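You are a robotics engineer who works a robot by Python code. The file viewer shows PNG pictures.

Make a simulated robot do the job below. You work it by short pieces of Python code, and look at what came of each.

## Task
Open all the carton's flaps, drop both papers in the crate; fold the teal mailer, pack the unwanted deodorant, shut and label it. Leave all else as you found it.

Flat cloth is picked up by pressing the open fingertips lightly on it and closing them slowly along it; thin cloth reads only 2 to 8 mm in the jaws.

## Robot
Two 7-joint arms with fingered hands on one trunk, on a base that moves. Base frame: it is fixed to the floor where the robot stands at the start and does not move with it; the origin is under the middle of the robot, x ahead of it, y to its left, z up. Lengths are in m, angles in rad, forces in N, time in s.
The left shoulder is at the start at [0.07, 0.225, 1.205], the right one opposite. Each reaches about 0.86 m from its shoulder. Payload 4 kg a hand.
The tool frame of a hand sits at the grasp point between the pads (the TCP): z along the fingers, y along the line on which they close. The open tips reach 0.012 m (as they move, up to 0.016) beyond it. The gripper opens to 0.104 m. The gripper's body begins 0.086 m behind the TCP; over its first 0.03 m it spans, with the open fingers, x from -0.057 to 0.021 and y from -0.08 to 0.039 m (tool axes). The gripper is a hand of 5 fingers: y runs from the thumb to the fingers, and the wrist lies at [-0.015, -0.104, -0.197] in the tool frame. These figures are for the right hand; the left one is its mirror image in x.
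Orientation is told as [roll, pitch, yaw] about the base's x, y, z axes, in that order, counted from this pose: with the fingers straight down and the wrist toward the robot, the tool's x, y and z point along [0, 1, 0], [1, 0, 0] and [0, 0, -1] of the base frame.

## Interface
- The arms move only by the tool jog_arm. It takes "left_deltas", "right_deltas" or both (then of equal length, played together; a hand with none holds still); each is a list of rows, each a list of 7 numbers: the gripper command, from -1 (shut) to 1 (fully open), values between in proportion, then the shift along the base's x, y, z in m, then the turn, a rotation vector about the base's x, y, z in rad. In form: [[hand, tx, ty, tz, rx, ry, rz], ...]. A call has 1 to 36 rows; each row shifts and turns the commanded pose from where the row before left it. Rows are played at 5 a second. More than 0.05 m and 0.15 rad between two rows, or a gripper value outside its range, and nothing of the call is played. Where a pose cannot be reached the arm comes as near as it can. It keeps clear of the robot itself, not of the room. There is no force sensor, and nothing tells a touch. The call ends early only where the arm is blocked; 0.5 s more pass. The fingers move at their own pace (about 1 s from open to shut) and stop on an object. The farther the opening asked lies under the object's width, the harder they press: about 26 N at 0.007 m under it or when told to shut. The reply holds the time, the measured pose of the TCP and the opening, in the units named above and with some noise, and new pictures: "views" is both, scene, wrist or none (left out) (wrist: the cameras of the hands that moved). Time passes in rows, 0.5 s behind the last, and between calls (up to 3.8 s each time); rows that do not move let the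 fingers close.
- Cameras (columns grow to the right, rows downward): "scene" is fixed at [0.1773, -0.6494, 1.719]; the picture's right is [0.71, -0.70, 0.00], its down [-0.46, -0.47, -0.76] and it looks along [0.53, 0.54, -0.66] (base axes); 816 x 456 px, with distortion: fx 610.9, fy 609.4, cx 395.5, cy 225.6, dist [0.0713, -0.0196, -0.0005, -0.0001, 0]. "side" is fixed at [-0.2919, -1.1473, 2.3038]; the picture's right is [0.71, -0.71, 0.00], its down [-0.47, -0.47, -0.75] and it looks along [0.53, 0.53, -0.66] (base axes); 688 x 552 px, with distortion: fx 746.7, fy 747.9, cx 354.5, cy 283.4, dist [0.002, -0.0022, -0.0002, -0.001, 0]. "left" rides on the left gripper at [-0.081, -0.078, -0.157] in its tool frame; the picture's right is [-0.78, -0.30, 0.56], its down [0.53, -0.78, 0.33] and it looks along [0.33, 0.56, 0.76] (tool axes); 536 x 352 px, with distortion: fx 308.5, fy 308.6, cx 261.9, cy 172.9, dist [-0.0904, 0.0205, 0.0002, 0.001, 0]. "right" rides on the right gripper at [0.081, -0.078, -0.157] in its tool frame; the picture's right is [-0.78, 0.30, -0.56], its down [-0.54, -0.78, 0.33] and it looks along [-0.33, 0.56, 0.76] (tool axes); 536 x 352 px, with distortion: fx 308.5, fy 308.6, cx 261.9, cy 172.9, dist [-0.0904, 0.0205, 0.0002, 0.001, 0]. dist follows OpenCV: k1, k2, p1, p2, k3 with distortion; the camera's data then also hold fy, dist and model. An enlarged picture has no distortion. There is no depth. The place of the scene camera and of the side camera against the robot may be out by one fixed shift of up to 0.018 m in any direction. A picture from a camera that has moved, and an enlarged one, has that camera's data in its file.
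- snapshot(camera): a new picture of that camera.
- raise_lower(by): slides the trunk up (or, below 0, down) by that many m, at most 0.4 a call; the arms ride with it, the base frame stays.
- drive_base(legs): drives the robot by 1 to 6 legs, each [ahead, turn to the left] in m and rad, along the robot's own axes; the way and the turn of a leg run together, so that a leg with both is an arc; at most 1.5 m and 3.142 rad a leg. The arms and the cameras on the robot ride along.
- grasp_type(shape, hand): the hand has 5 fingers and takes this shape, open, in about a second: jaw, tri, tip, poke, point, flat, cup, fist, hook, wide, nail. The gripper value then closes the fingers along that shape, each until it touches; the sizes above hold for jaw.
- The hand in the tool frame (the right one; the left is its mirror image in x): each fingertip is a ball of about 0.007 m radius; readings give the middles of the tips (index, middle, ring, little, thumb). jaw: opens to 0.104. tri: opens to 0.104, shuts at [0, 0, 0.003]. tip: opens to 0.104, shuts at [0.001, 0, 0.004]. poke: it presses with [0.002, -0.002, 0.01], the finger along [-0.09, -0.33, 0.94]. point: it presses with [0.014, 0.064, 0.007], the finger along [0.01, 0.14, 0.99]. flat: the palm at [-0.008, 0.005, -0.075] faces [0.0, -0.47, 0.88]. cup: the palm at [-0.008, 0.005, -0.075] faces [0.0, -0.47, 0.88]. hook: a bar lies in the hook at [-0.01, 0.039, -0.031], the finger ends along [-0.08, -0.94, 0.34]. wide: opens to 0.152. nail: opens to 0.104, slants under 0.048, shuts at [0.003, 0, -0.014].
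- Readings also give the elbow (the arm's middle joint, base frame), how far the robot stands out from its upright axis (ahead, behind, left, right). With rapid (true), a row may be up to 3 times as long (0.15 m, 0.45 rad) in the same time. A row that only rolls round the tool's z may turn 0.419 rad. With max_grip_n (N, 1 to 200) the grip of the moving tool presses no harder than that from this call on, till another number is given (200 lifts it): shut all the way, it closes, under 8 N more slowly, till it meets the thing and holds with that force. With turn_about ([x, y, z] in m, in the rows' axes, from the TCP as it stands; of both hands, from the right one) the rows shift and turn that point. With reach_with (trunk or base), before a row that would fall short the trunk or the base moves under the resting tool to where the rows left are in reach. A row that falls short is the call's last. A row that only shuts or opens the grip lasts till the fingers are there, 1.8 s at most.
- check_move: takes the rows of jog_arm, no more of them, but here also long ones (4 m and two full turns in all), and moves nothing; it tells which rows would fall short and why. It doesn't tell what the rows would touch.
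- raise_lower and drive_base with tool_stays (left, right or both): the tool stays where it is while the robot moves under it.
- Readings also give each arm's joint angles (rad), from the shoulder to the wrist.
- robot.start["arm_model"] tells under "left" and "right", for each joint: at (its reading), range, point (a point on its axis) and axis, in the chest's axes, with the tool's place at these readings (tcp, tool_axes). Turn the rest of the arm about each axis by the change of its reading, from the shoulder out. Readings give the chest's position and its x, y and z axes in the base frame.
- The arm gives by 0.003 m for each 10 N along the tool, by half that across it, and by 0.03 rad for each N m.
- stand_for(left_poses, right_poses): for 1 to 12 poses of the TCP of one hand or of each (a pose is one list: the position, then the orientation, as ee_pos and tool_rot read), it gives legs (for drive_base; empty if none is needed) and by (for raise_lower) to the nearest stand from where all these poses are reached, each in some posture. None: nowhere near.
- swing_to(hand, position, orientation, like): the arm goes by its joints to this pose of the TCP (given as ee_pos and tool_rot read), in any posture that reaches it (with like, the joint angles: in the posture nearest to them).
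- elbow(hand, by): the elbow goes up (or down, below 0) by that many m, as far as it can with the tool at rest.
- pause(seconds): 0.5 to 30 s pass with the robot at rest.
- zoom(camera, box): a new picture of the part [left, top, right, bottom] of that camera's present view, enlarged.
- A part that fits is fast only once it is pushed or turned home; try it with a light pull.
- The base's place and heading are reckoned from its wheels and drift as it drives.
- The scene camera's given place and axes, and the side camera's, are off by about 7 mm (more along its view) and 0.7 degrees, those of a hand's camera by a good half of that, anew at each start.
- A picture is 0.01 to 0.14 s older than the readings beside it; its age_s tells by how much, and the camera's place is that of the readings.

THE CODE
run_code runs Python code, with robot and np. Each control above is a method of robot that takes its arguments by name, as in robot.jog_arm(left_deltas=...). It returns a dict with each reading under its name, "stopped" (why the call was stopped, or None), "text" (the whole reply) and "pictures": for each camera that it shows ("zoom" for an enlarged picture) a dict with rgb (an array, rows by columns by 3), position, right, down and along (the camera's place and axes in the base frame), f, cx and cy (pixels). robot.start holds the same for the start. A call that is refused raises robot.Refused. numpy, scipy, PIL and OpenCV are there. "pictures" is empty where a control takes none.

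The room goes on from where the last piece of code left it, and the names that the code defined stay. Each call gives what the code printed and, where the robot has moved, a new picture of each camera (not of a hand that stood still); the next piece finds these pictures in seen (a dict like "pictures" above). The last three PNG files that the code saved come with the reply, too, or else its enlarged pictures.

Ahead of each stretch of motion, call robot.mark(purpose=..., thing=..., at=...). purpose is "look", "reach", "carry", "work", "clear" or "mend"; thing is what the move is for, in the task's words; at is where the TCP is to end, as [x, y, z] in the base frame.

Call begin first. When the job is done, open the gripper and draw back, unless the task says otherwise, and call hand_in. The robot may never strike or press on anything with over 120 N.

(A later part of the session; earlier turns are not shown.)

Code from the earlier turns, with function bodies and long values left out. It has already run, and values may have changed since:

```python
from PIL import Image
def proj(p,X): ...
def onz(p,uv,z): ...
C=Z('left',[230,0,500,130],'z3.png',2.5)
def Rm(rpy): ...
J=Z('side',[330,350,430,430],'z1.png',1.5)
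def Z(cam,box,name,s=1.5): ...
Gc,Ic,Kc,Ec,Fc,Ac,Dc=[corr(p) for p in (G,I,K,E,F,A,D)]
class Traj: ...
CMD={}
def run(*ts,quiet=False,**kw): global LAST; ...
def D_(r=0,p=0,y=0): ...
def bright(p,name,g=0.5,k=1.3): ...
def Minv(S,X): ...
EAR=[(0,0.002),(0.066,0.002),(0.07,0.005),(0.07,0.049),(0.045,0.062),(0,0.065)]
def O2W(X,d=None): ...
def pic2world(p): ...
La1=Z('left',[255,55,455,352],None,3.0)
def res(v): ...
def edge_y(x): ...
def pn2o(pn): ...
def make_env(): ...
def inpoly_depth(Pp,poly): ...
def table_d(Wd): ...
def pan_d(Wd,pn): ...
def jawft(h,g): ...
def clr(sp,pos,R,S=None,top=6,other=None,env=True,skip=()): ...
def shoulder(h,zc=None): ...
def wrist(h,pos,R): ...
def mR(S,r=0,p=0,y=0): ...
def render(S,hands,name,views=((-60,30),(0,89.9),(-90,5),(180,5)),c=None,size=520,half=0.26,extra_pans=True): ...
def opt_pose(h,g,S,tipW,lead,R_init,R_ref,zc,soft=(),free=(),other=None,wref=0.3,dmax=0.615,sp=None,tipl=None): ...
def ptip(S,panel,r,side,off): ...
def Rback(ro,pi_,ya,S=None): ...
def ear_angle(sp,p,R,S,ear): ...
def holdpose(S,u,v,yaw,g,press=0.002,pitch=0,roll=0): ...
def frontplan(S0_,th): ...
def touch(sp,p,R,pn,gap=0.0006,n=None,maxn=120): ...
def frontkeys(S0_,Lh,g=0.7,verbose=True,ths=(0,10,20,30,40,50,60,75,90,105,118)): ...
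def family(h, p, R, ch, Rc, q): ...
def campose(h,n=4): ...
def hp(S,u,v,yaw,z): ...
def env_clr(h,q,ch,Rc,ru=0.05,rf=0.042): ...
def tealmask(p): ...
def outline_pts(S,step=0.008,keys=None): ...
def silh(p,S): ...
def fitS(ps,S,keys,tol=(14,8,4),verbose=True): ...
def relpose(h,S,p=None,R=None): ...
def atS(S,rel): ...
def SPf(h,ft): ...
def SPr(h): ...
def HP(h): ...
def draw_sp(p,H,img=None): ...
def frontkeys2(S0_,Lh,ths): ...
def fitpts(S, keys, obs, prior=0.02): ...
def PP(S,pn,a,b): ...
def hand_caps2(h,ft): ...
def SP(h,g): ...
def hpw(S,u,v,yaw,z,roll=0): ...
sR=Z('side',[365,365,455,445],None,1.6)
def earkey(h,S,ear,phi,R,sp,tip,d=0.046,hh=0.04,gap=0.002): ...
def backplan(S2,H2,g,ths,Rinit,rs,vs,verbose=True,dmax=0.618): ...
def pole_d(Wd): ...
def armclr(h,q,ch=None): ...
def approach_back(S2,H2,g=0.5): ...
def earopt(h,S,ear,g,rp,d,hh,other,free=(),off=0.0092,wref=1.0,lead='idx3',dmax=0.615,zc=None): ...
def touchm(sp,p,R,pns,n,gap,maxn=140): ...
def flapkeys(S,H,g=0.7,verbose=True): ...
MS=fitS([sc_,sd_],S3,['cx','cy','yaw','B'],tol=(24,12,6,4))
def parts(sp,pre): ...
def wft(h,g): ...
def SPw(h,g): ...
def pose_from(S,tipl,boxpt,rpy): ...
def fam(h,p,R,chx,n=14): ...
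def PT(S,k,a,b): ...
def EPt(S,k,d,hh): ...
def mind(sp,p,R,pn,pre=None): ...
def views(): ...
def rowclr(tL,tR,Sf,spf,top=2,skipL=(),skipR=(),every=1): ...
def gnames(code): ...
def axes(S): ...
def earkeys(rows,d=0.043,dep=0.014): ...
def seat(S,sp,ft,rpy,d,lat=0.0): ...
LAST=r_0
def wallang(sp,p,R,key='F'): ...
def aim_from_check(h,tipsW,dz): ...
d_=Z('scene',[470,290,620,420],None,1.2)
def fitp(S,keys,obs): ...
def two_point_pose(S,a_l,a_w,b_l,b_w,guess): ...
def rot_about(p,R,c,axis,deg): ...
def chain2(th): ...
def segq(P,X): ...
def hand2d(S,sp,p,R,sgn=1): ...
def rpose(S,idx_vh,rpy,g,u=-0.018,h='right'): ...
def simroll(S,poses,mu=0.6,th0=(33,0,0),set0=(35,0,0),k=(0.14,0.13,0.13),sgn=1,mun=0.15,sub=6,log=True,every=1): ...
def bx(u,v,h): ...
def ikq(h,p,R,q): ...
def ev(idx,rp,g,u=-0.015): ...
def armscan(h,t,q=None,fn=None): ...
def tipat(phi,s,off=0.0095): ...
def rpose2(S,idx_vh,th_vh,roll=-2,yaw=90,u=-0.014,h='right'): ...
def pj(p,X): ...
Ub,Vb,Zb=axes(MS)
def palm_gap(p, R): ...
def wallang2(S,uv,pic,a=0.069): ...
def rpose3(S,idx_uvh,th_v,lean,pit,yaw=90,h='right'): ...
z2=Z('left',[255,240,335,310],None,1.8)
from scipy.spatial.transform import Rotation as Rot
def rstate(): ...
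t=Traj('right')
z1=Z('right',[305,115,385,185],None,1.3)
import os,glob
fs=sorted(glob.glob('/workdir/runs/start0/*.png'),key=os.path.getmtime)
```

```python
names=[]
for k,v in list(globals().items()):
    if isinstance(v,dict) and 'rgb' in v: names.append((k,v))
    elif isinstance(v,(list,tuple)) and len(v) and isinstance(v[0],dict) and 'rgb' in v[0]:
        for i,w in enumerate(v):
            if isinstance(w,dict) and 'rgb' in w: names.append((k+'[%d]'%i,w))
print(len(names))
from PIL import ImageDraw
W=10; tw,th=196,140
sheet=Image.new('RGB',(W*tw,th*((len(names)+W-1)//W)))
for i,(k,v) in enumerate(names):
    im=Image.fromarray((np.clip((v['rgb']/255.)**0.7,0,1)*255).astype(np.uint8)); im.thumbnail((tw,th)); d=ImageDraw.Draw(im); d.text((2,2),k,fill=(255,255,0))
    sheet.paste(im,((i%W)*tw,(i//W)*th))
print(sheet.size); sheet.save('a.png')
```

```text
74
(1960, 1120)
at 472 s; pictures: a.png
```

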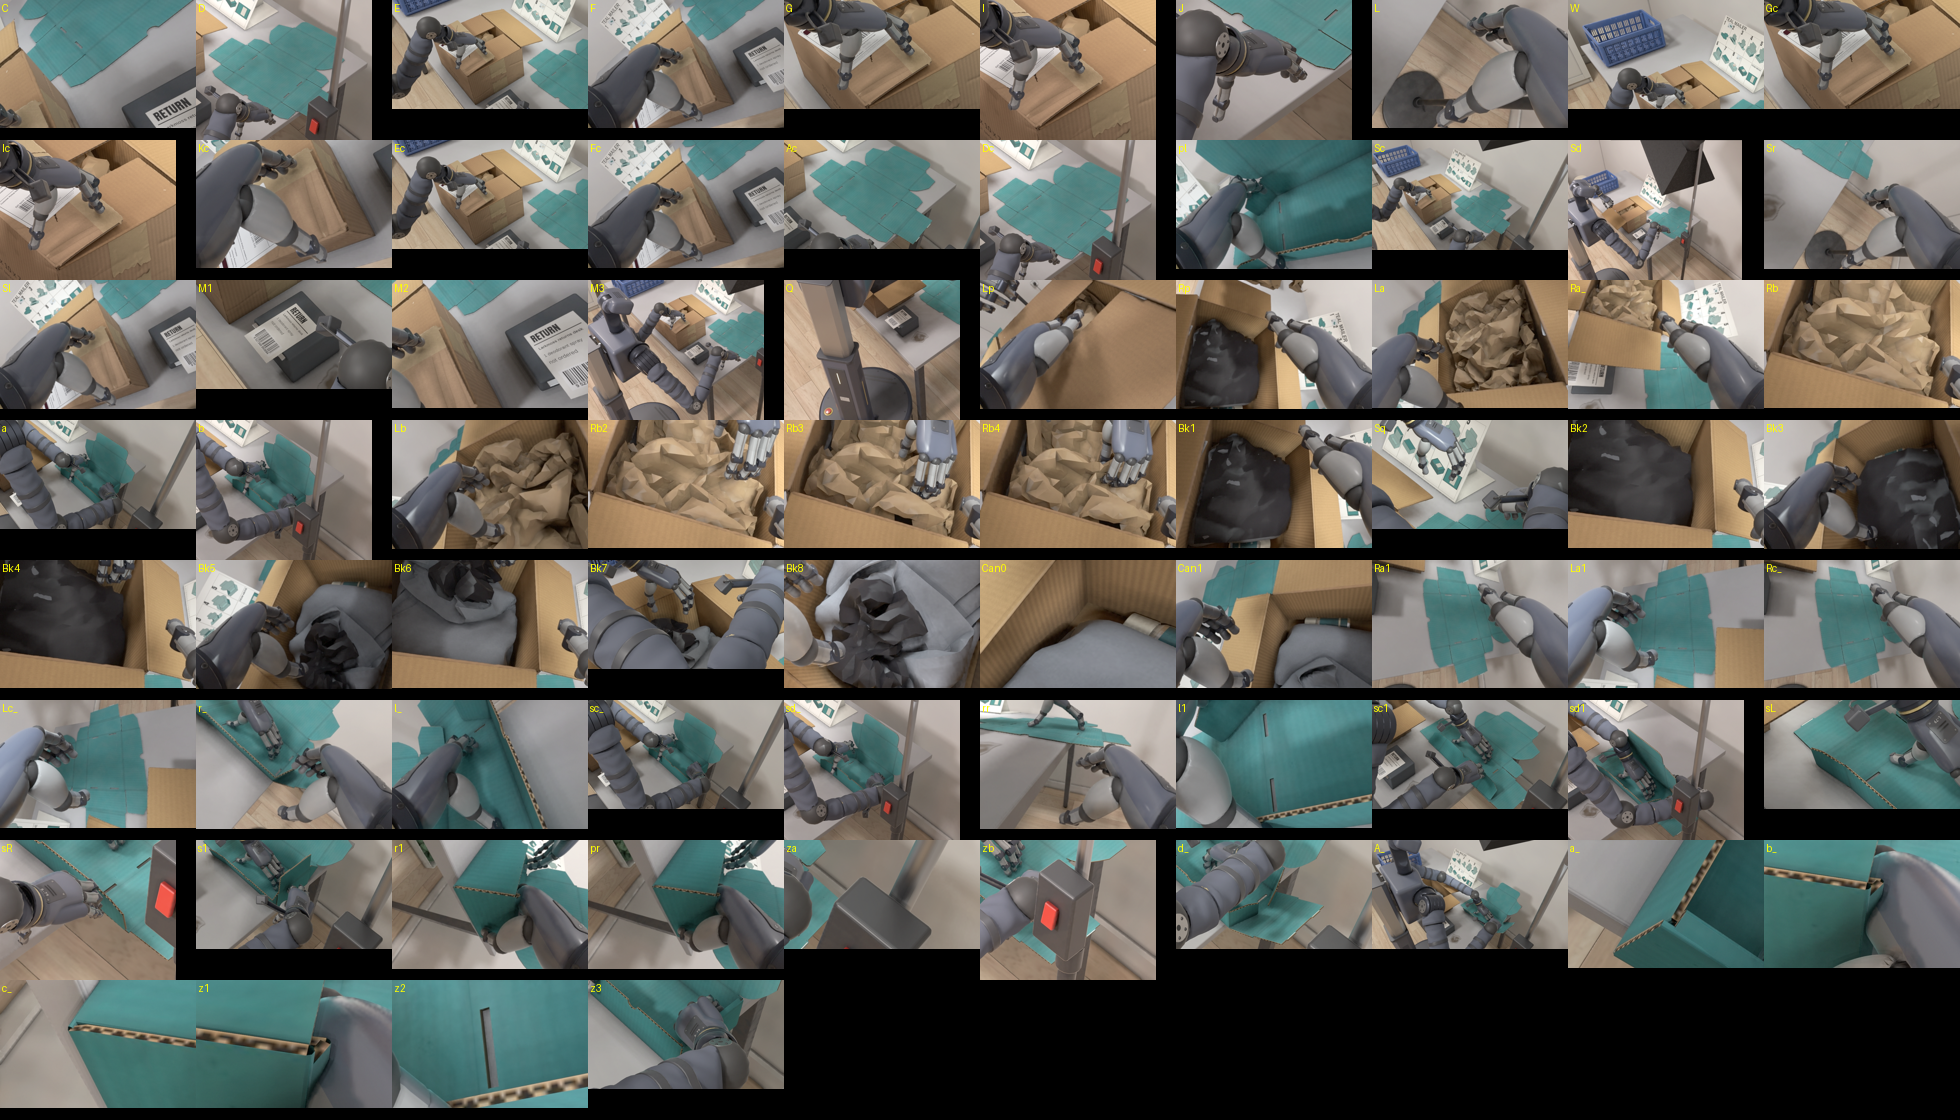

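```python
def crop(p,box,k,name,g=0.7,kk=1.2):
    im=Image.fromarray((np.clip((p['rgb']/255.)**g*kk,0,1)*255).astype(np.uint8)); w,h=im.size
    b=[int(box[0]*w),int(box[1]*h),int(box[2]*w),int(box[3]*h)]; im=im.crop(b); im=im.resize((int(im.width*k),int(im.height*k)),Image.LANCZOS); im.save(name); print(im.size)
crop(d_,[0.2,0.4,0.85,0.95],2,'a.png')
crop(sR,[0.3,0.4,1,1],2,'b.png')
crop(J,[0.5,0.0,1,0.7],2,'c.png')
```

```text
(1274, 598)
(1542, 1054)
(1032, 1150)
at 472 s; pictures: a.png, b.png, c.png
```

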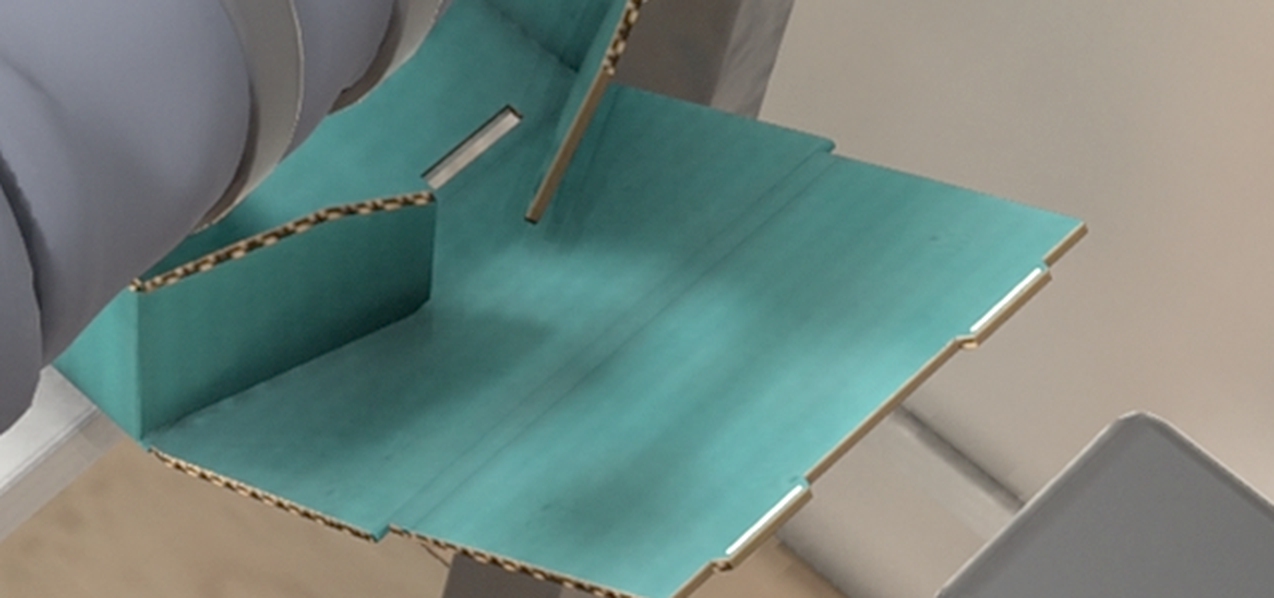

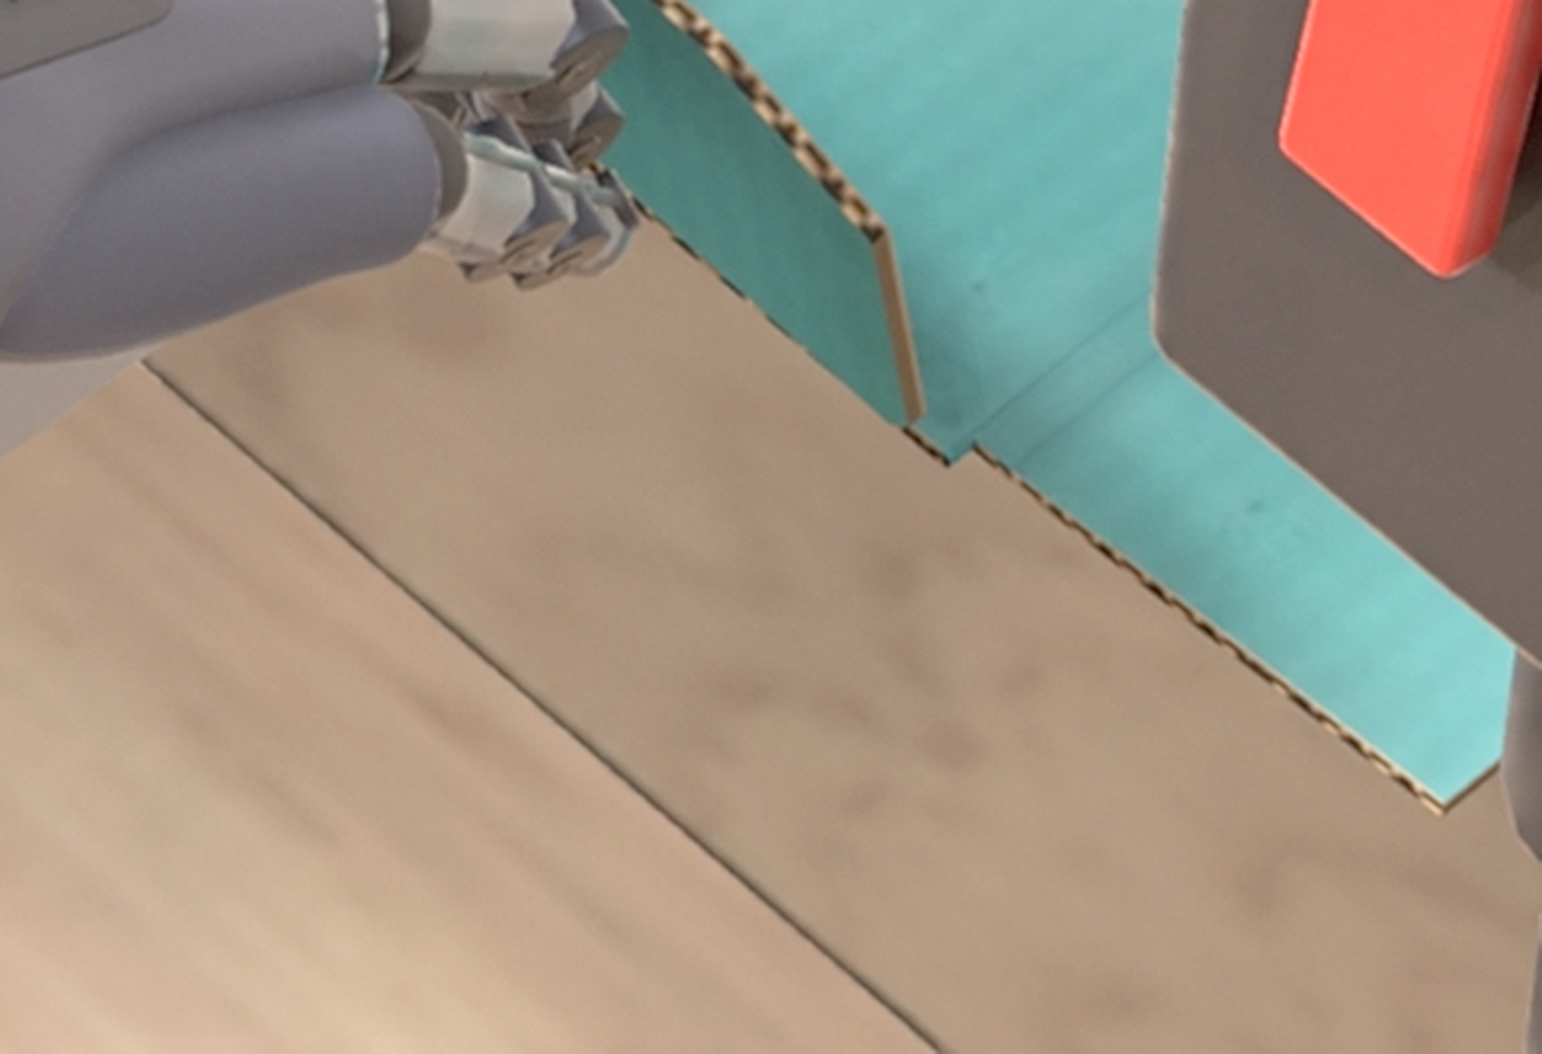

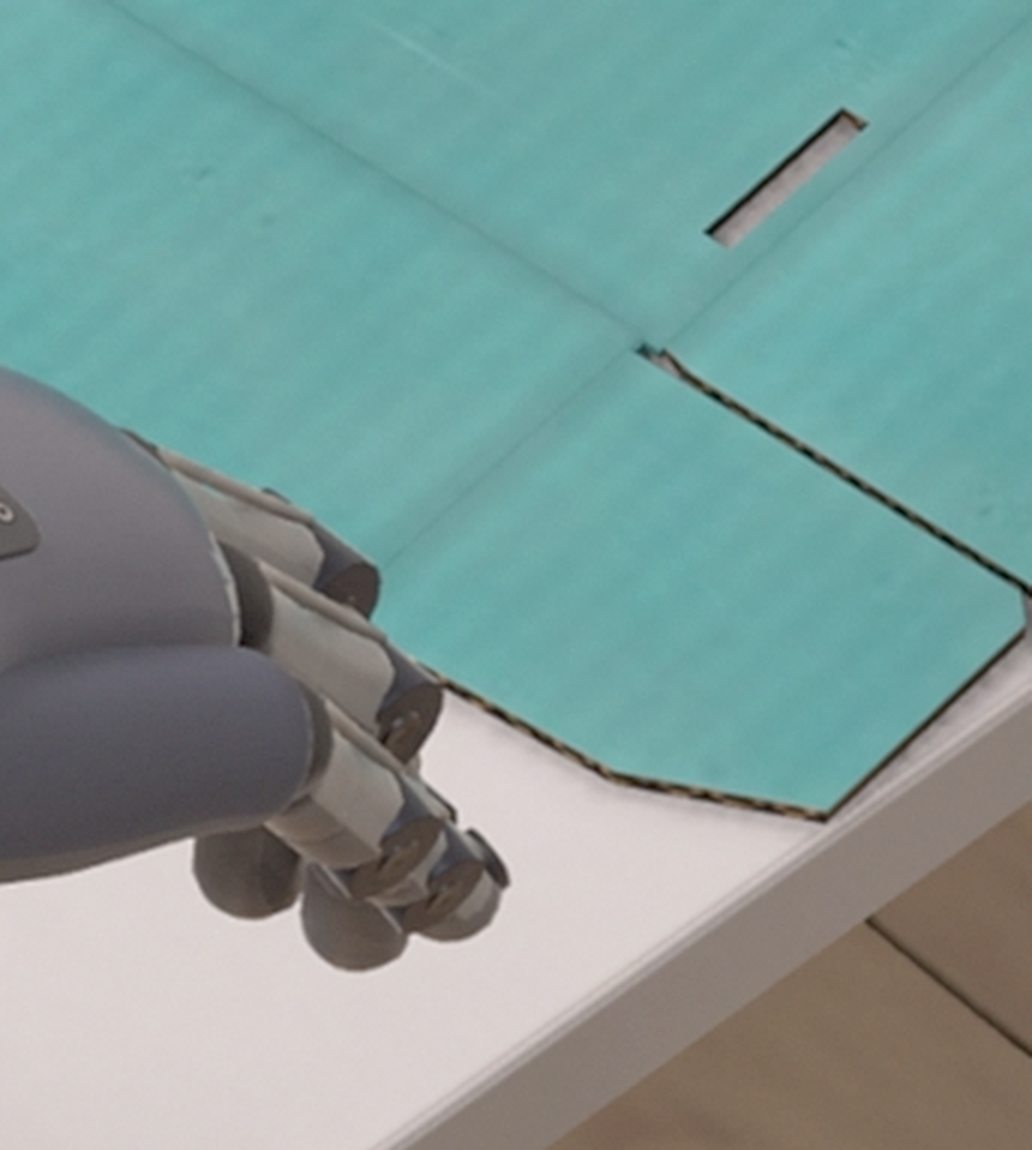

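```python
print(d_['rgb'].shape)
h_,w_=d_['rgb'].shape[:2]; ox,oy=int(0.2*w_),int(0.4*h_)
def dp(x,y,z=0.7526): return np.array(onz(d_,(ox+x/2,oy+y/2),z))
pts={'slot_a':(513,104),'slot_b':(523,116),'slot_c':(423,178),'outer_far':(833,144),'outer_near':(378,535),'rim_near':(392,524),'tip_far':(1085,222),'tabA0':(1043,262),'tabA1':(1050,270),'tabA2':(975,340),'tabA3':(958,338),'tabB0':(803,479),'tabB1':(810,487),'tabB2':(730,562),'tabB3':(713,561),'base_near':(150,446),'r2':(590,385),'r1':(570,372),'bead0':(1037,271),'bead1':(974,331)}
P={k:dp(*v) for k,v in pts.items()}
e=P['outer_far']-P['outer_near']; e/=np.linalg.norm(e); n=np.array([e[1],-e[0],0])
for k,v in P.items(): print(k,np.round([(v-P['outer_near'])@e*1000,(v-P['outer_near'])@n*1000],1))
crop(d_,[0.5,0.55,0.8,0.92],4,'a.png')
```

```text
(544, 979, 3)
slot_a [108.3 -54. ]
slot_b [107.5 -50.3]
slot_c [ 77.  -53.8]
outer_far [155.6   0. ]
outer_near [0. 0.]
rim_near [4.3 0.2]
tip_far [181.9  49.5]
tabA0 [165.8  49.8]
tabA1 [165.3  52.1]
tabA2 [137.4  52.3]
tabA3 [135.   49.6]
tabB0 [80.3 49.7]
tabB1 [79.8 51.9]
tabB2 [52.2 52.2]
tabB3 [49.7 49.8]
base_near [-21.2 -46. ]
r2 [63.5  5.3]
r1 [62.7  0.3]
bead0 [162.8  50.4]
bead1 [139.2  50.8]
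(1176, 804)
at 472 s; pictures: a.png
```

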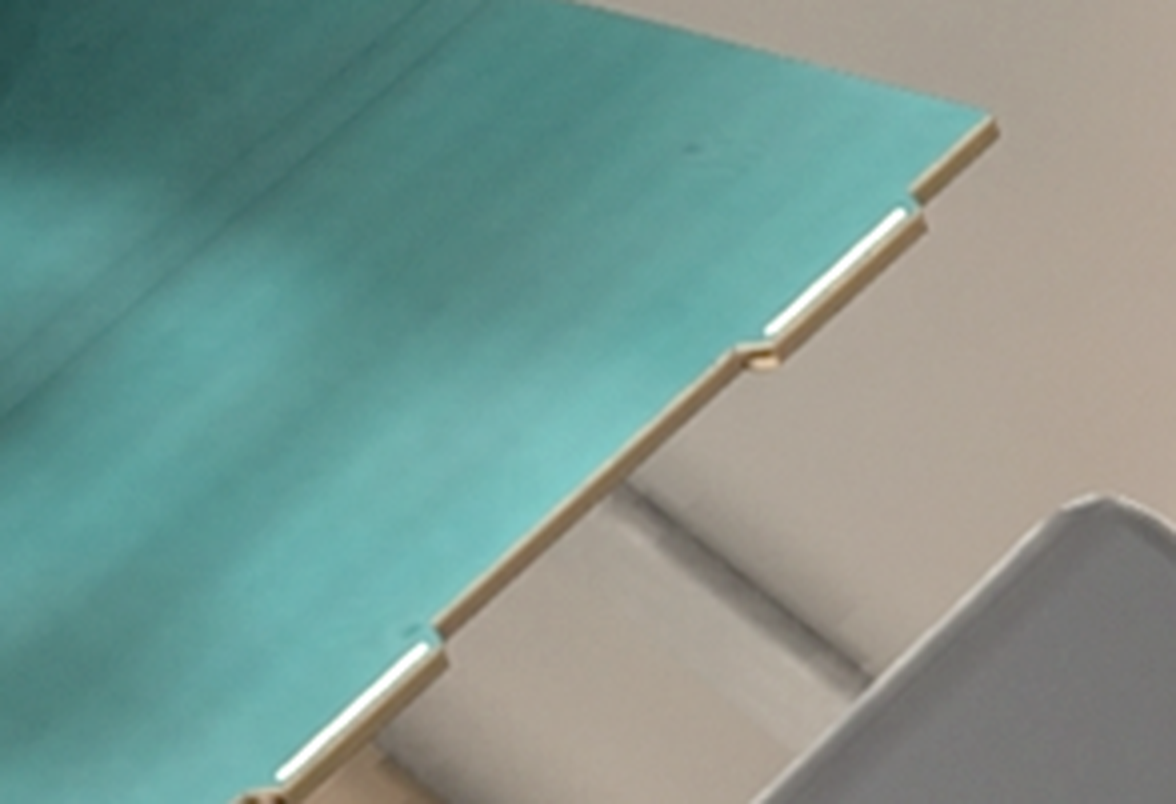

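```python
crop(C,[0,0,1,1],1.4,'a.png',0.8,1.2); crop(Ac,[0,0,1,1],1.2,'b.png',0.8,1.2); crop(La1,[0.3,0,1,0.6],2,'c.png',0.8,1.2)
```

```text
(1875, 1229)
(1664, 924)
(2252, 1262)
at 472 s; pictures: a.png, b.png
```

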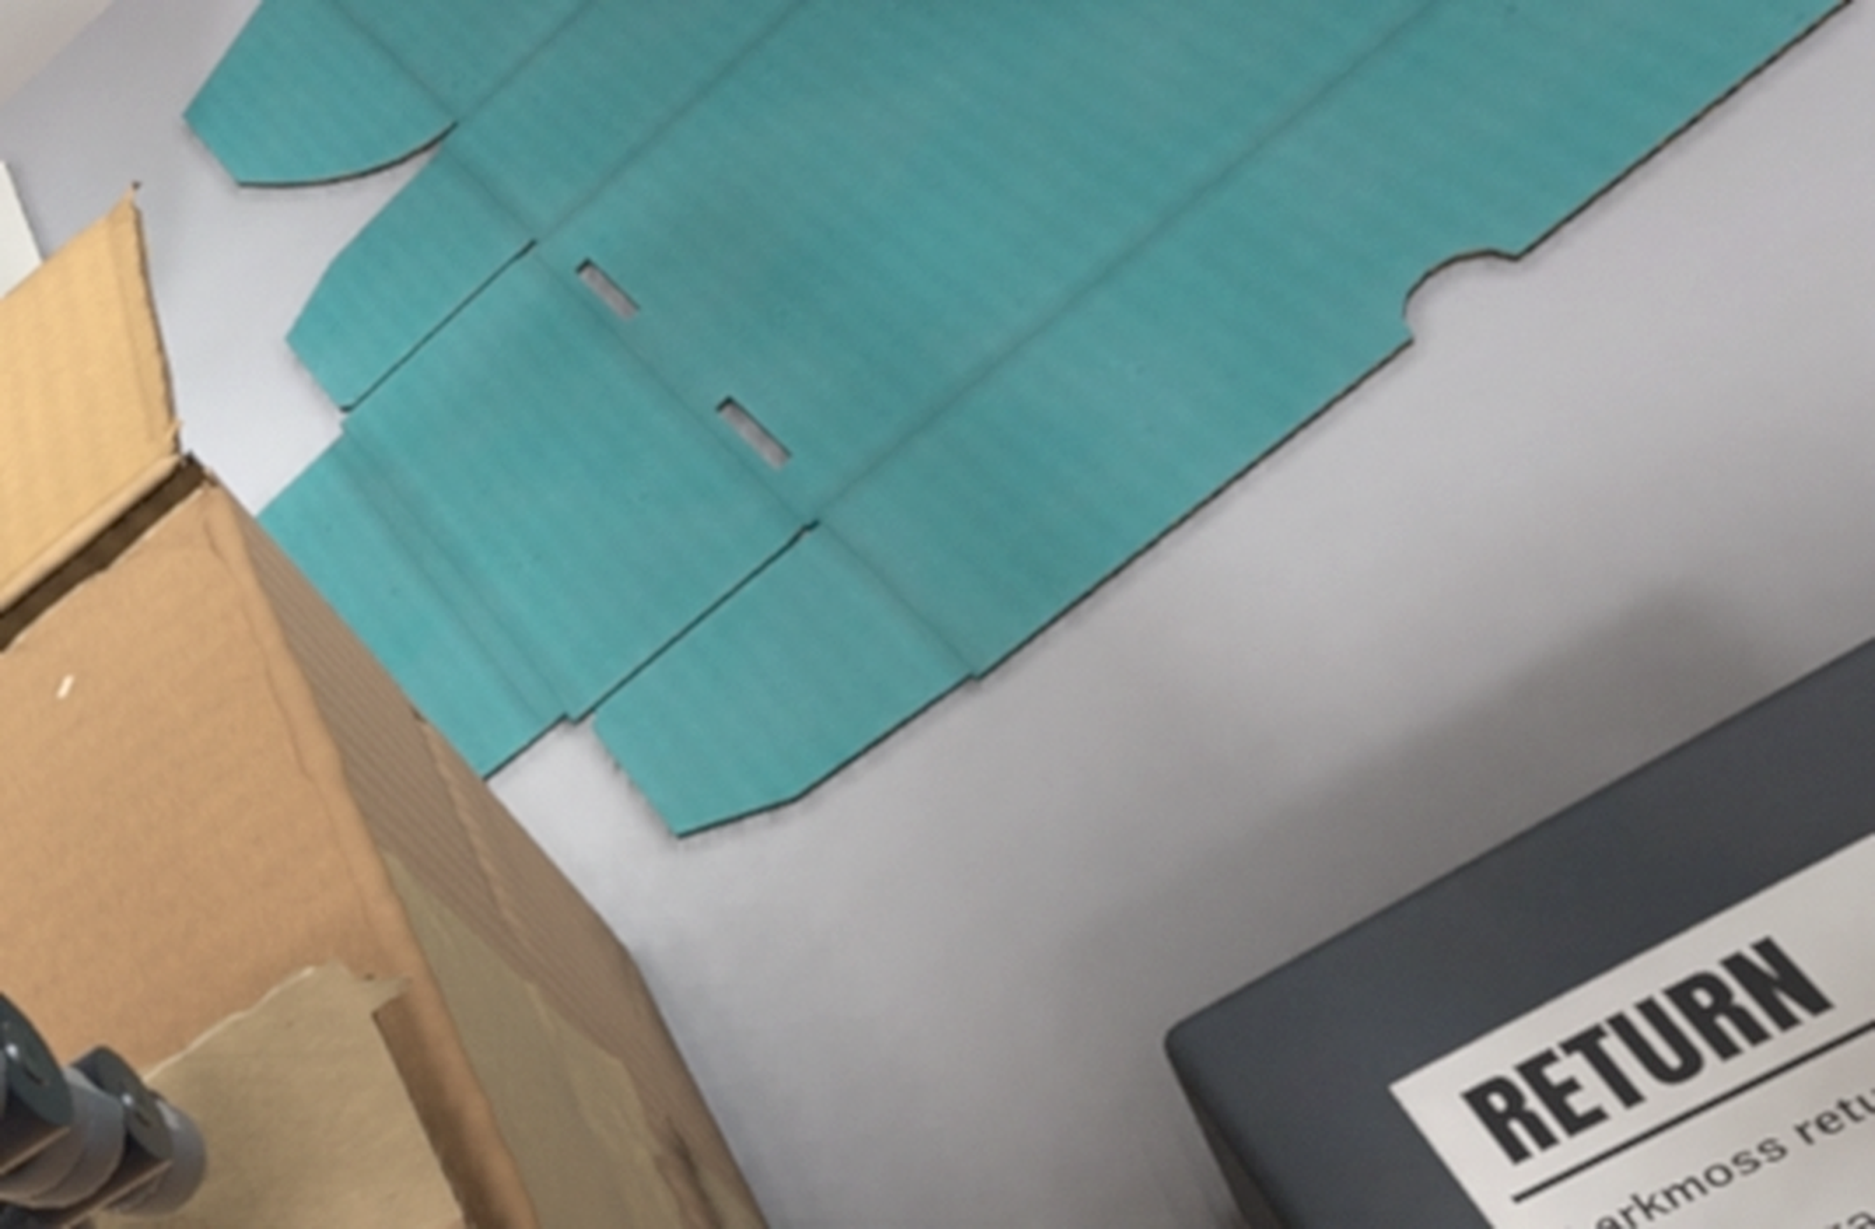

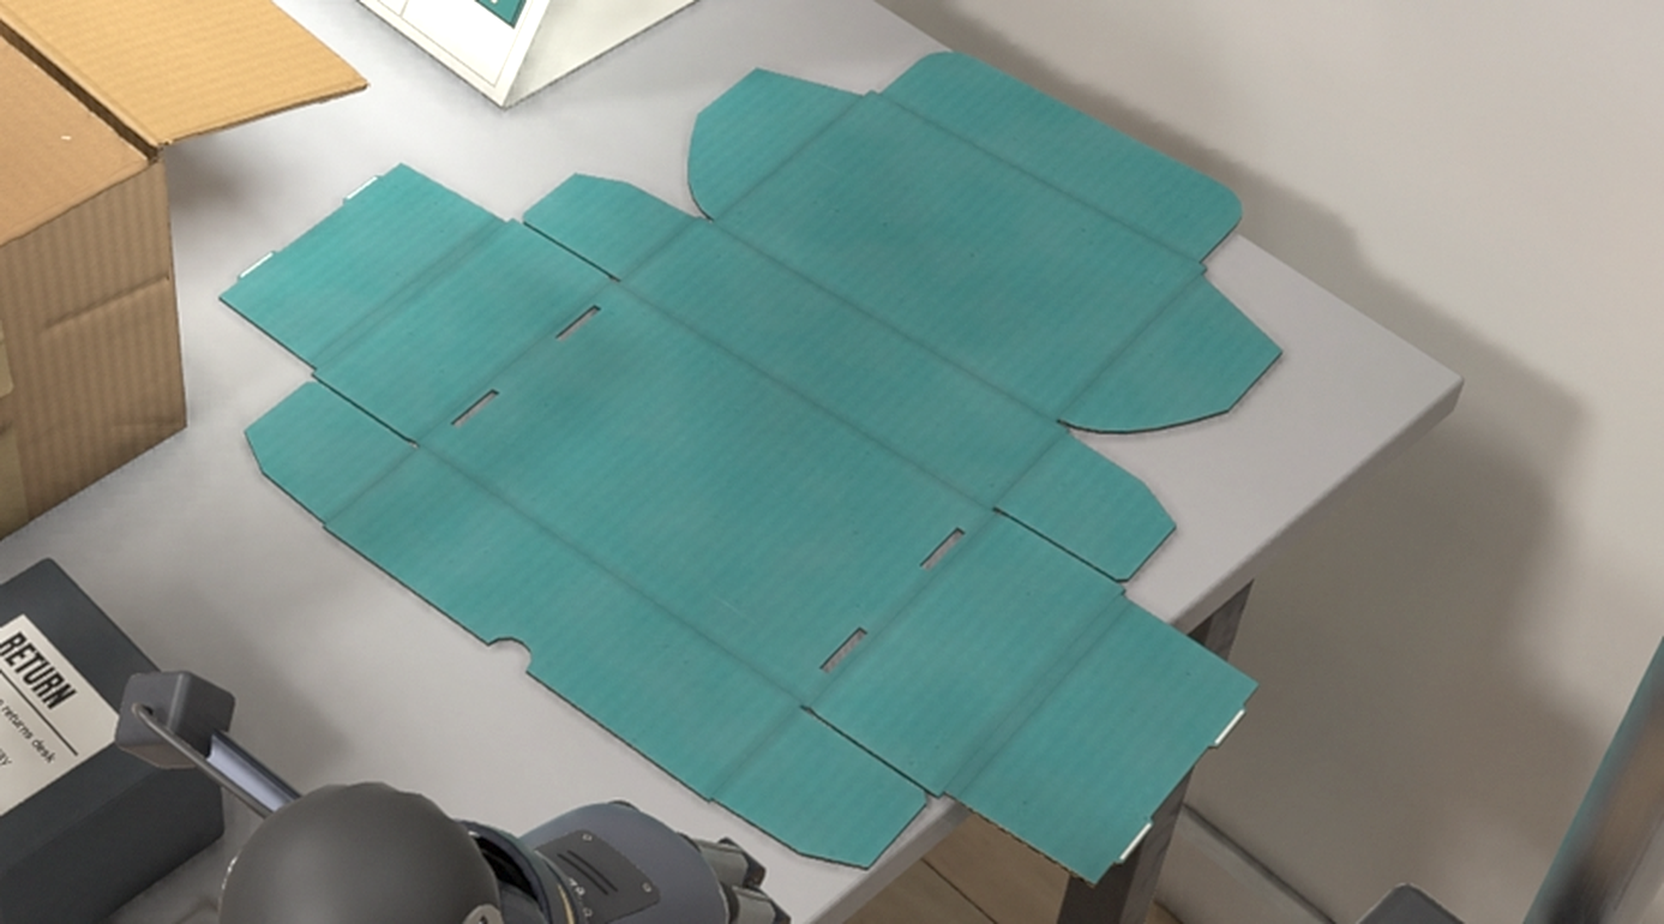

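```python
import cv2
def ap(x,y,z=0.7526): return np.array(onz(Ac,(x/1.2,y/1.2),z))
a0,a1,b0,b1=ap(416,445),ap(620,282),ap(805,707),ap(997,510)
c0=(a0+a1+b0+b1)/4; Vv=((a0+a1)-(b0+b1)); Vv/=np.linalg.norm(Vv); Uu=np.cross(Vv,[0,0,1.])
def rectify(p,u0,u1,v0,v1,s):
    us=np.arange(u1,u0,-1/s/1000); vs=np.arange(v1,v0,-1/s/1000)
    G=c0+us[:,None,None]*Uu+vs[None,:,None]*Vv
    uv=np.array(proj(p,G.reshape(-1,3))).reshape(len(us),len(vs),2).astype(np.float32)
    return cv2.remap(p['rgb'],uv[...,0],uv[...,1],cv2.INTER_CUBIC)
try:
    imR=rectify(Ac,-0.08,0.08,-0.27,-0.095,8); imL=rectify(Ac,-0.08,0.08,0.095,0.27,8)
    Image.fromarray(imR).save('a.png'); Image.fromarray(imL).save('b.png')
except Exception as e: print(e)
```

```text
at 472 s; pictures: a.png, b.png
```

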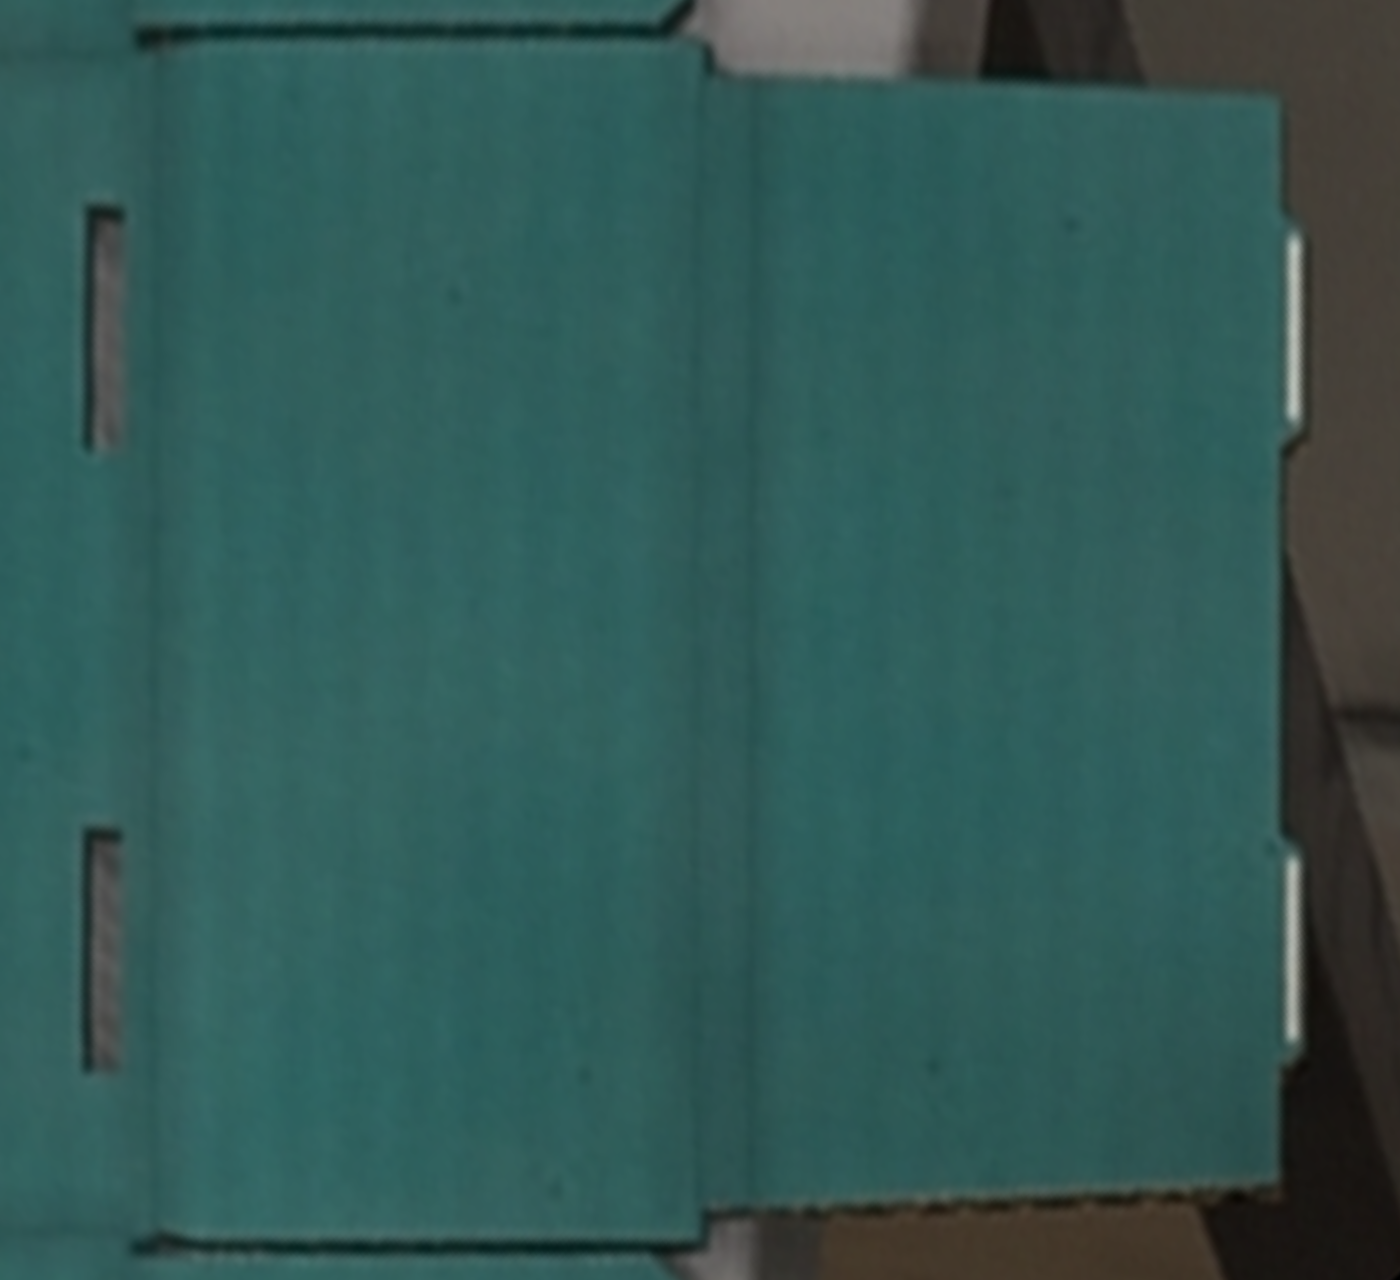

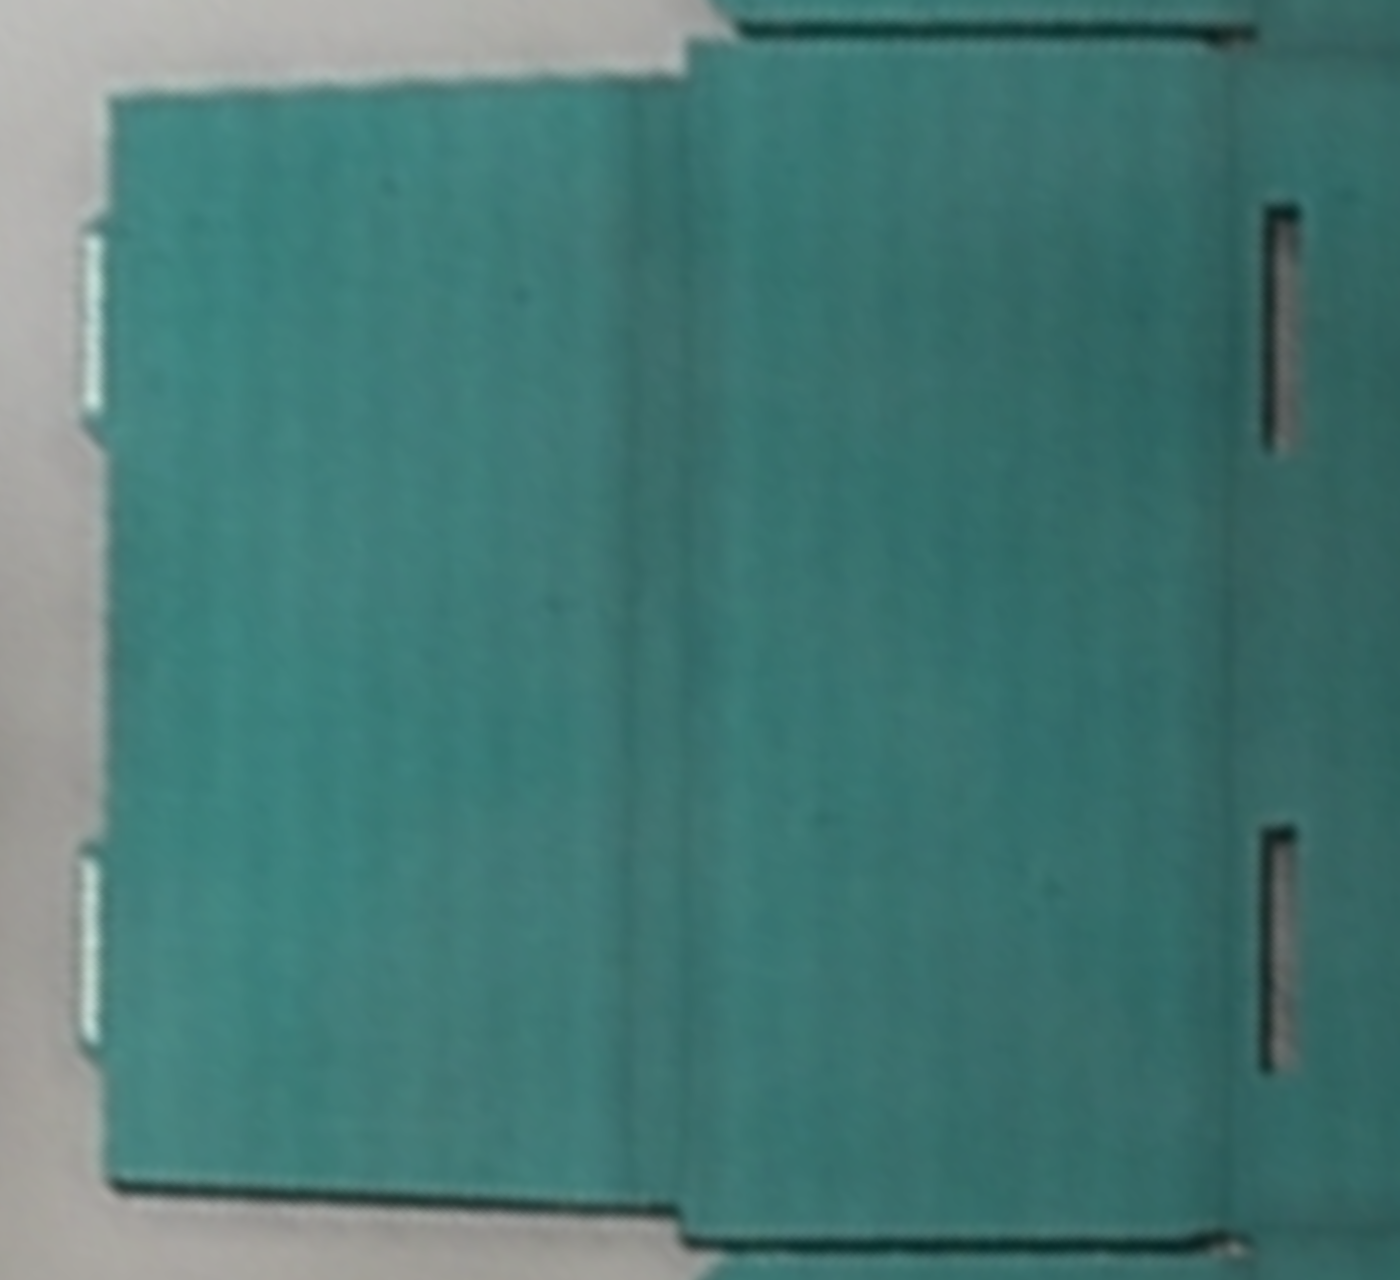

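```python
t=Traj('right'); t.by([0,-0.002,-0.010],n=4); t.hold(1)
print(armscan('right',t)[0] if True else '')
r=run(t,quiet=True,max_grip_n=5)
rstate(); print(LAST['right_tool_rot'],LAST['left_ee_pos'])
z1=Z('right',[305,115,385,185],None,1.3); bright(z1,'a.png',0.6,1.2)
print([l for l in LAST['text'].split('\n') if 'click' in l.lower() or 'hear' in l.lower()])
```

```text
[122, 122, 122, 122, 122, 122]
TEXT: ["right joints allow a turn about the tool's z of: [2.094, -4.014]"]
tcp [ 0.0149 -0.1137  0.0172] defl [-2.6 -0.2 14.7] gap 0.0107
[[0.0129, -0.1029, 0.0105], [0.0256, -0.1011, 0.0219], [0.0343, -0.103, 0.0359], [0.0364, -0.1021, 0.056], [0.0164, -0.1246, 0.0163]]
[-0.773, 0.035, 1.499] [0.8054, -0.1115, 0.7976]
[]
at 473 s; pictures: scene, right, side, a.png
```

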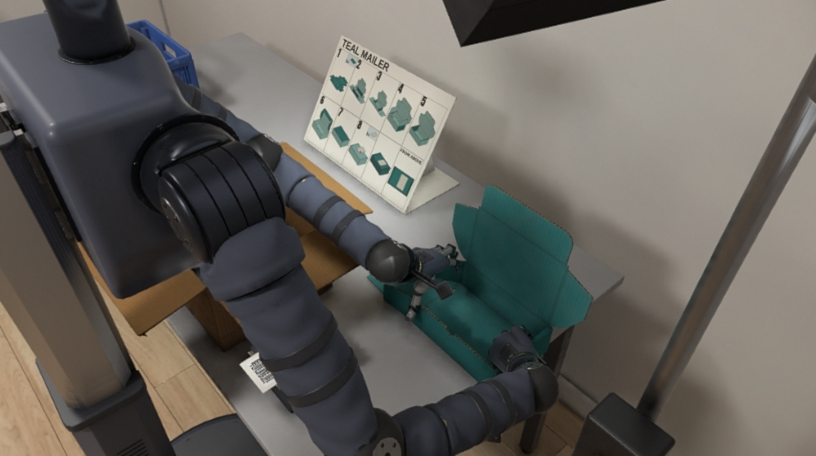

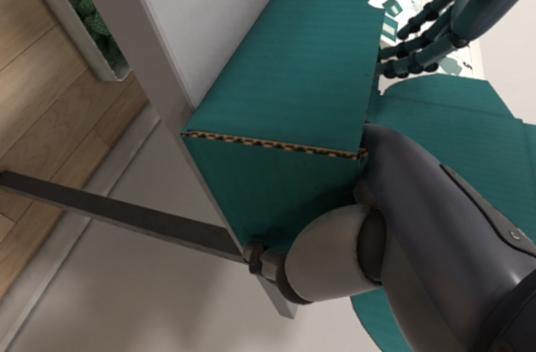

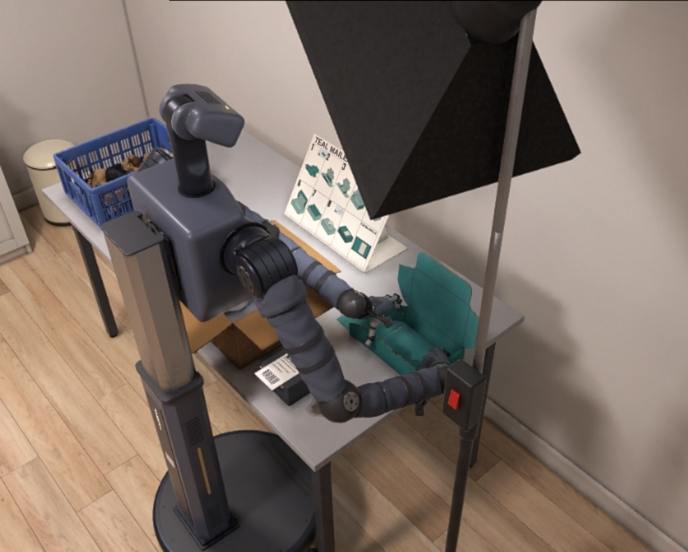

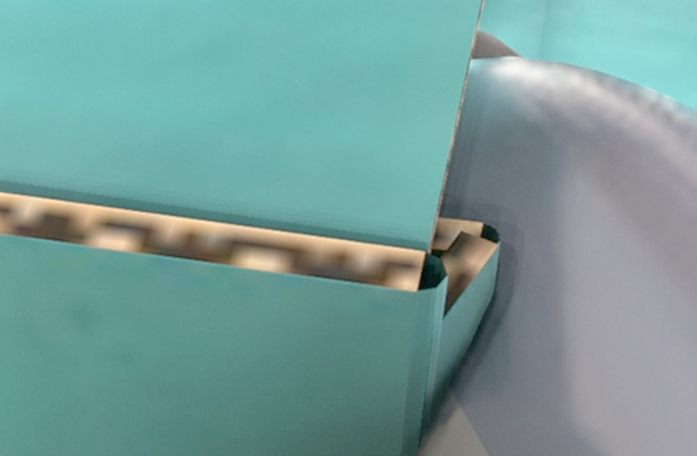

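```python
def rimh(name='a.png',box=[305,115,385,185]):
    z=Z('right',box,None,1.3); bright(z,name,0.6,1.2); return z
t=Traj('right'); t.by(0.001*Vb,n=1); t.g[-1]=-0.82; t.hold(3,-0.82)
print(t.g, [np.round(jawft('right',-0.82)[i],4) for i in (0,4)])
r=run(t,quiet=True,max_grip_n=8)
rstate(); z1=rimh()
```

```text
[np.float64(-1.0), -0.82, -0.82, -0.82, -0.82] [array([0.006 , 0.0117, 0.0039]), array([ 0.    , -0.0127,  0.0029])]
TEXT: ["right joints allow a turn about the tool's z of: [2.094, -4.014]"]
tcp [ 0.015  -0.1134  0.017 ] defl [-2.6 -0.9 14.5] gap 0.0111
[[0.013, -0.1026, 0.0103], [0.0243, -0.1026, 0.0217], [0.0344, -0.1027, 0.0357], [0.0373, -0.1032, 0.0548], [0.0173, -0.1244, 0.0165]]
at 474 s; pictures: scene, side, a.png
```

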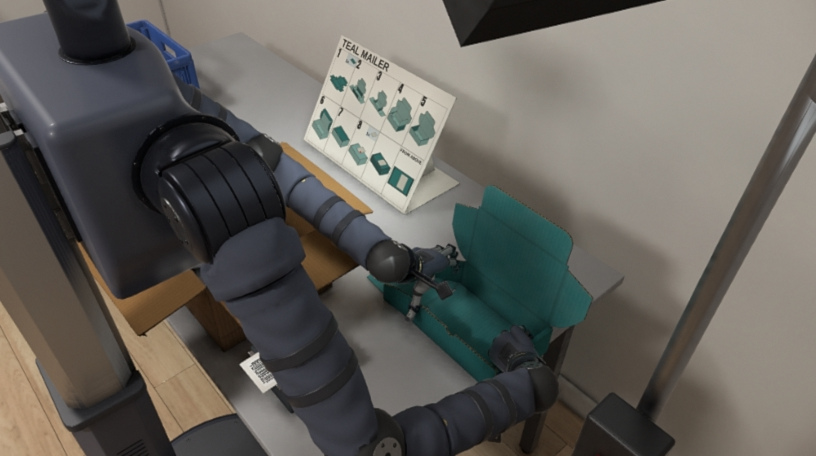

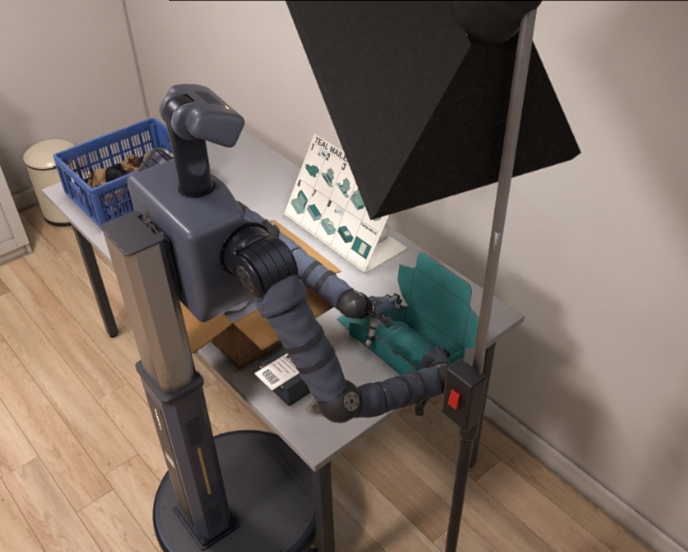

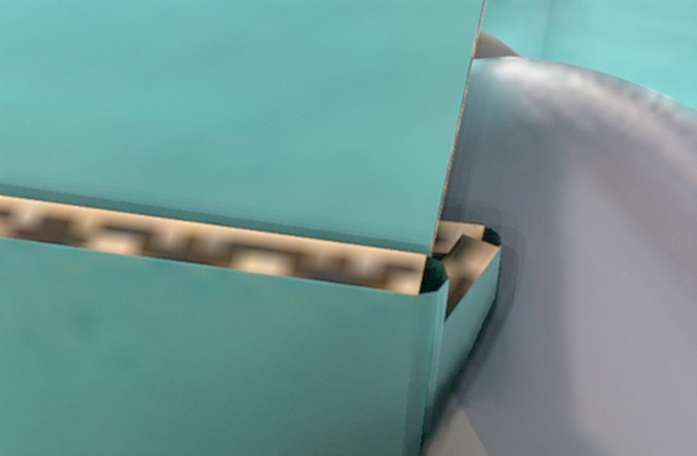

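```python
t=Traj('right'); t.hold(1,-0.77); t.by([0,0.0005,0.010],n=2); t.by([0,0,0.006],n=4); t.hold(1)
r=run(t,quiet=True,max_grip_n=8)
rstate(); print(LAST['right_tool_rot']); z1=rimh()
```

```text
TEXT: ["right joints allow a turn about the tool's z of: [2.094, -4.014]"]
tcp [ 0.0165 -0.1129  0.0218] defl [-1.1 -1.   3.3] gap 0.0123
[[0.0149, -0.1015, 0.0148], [0.0262, -0.101, 0.0271], [0.0355, -0.1003, 0.0405], [0.0384, -0.1015, 0.0605], [0.0176, -0.1248, 0.0209]]
[-0.796, 0.039, 1.505]
at 477 s; pictures: scene, right, side, a.png
```

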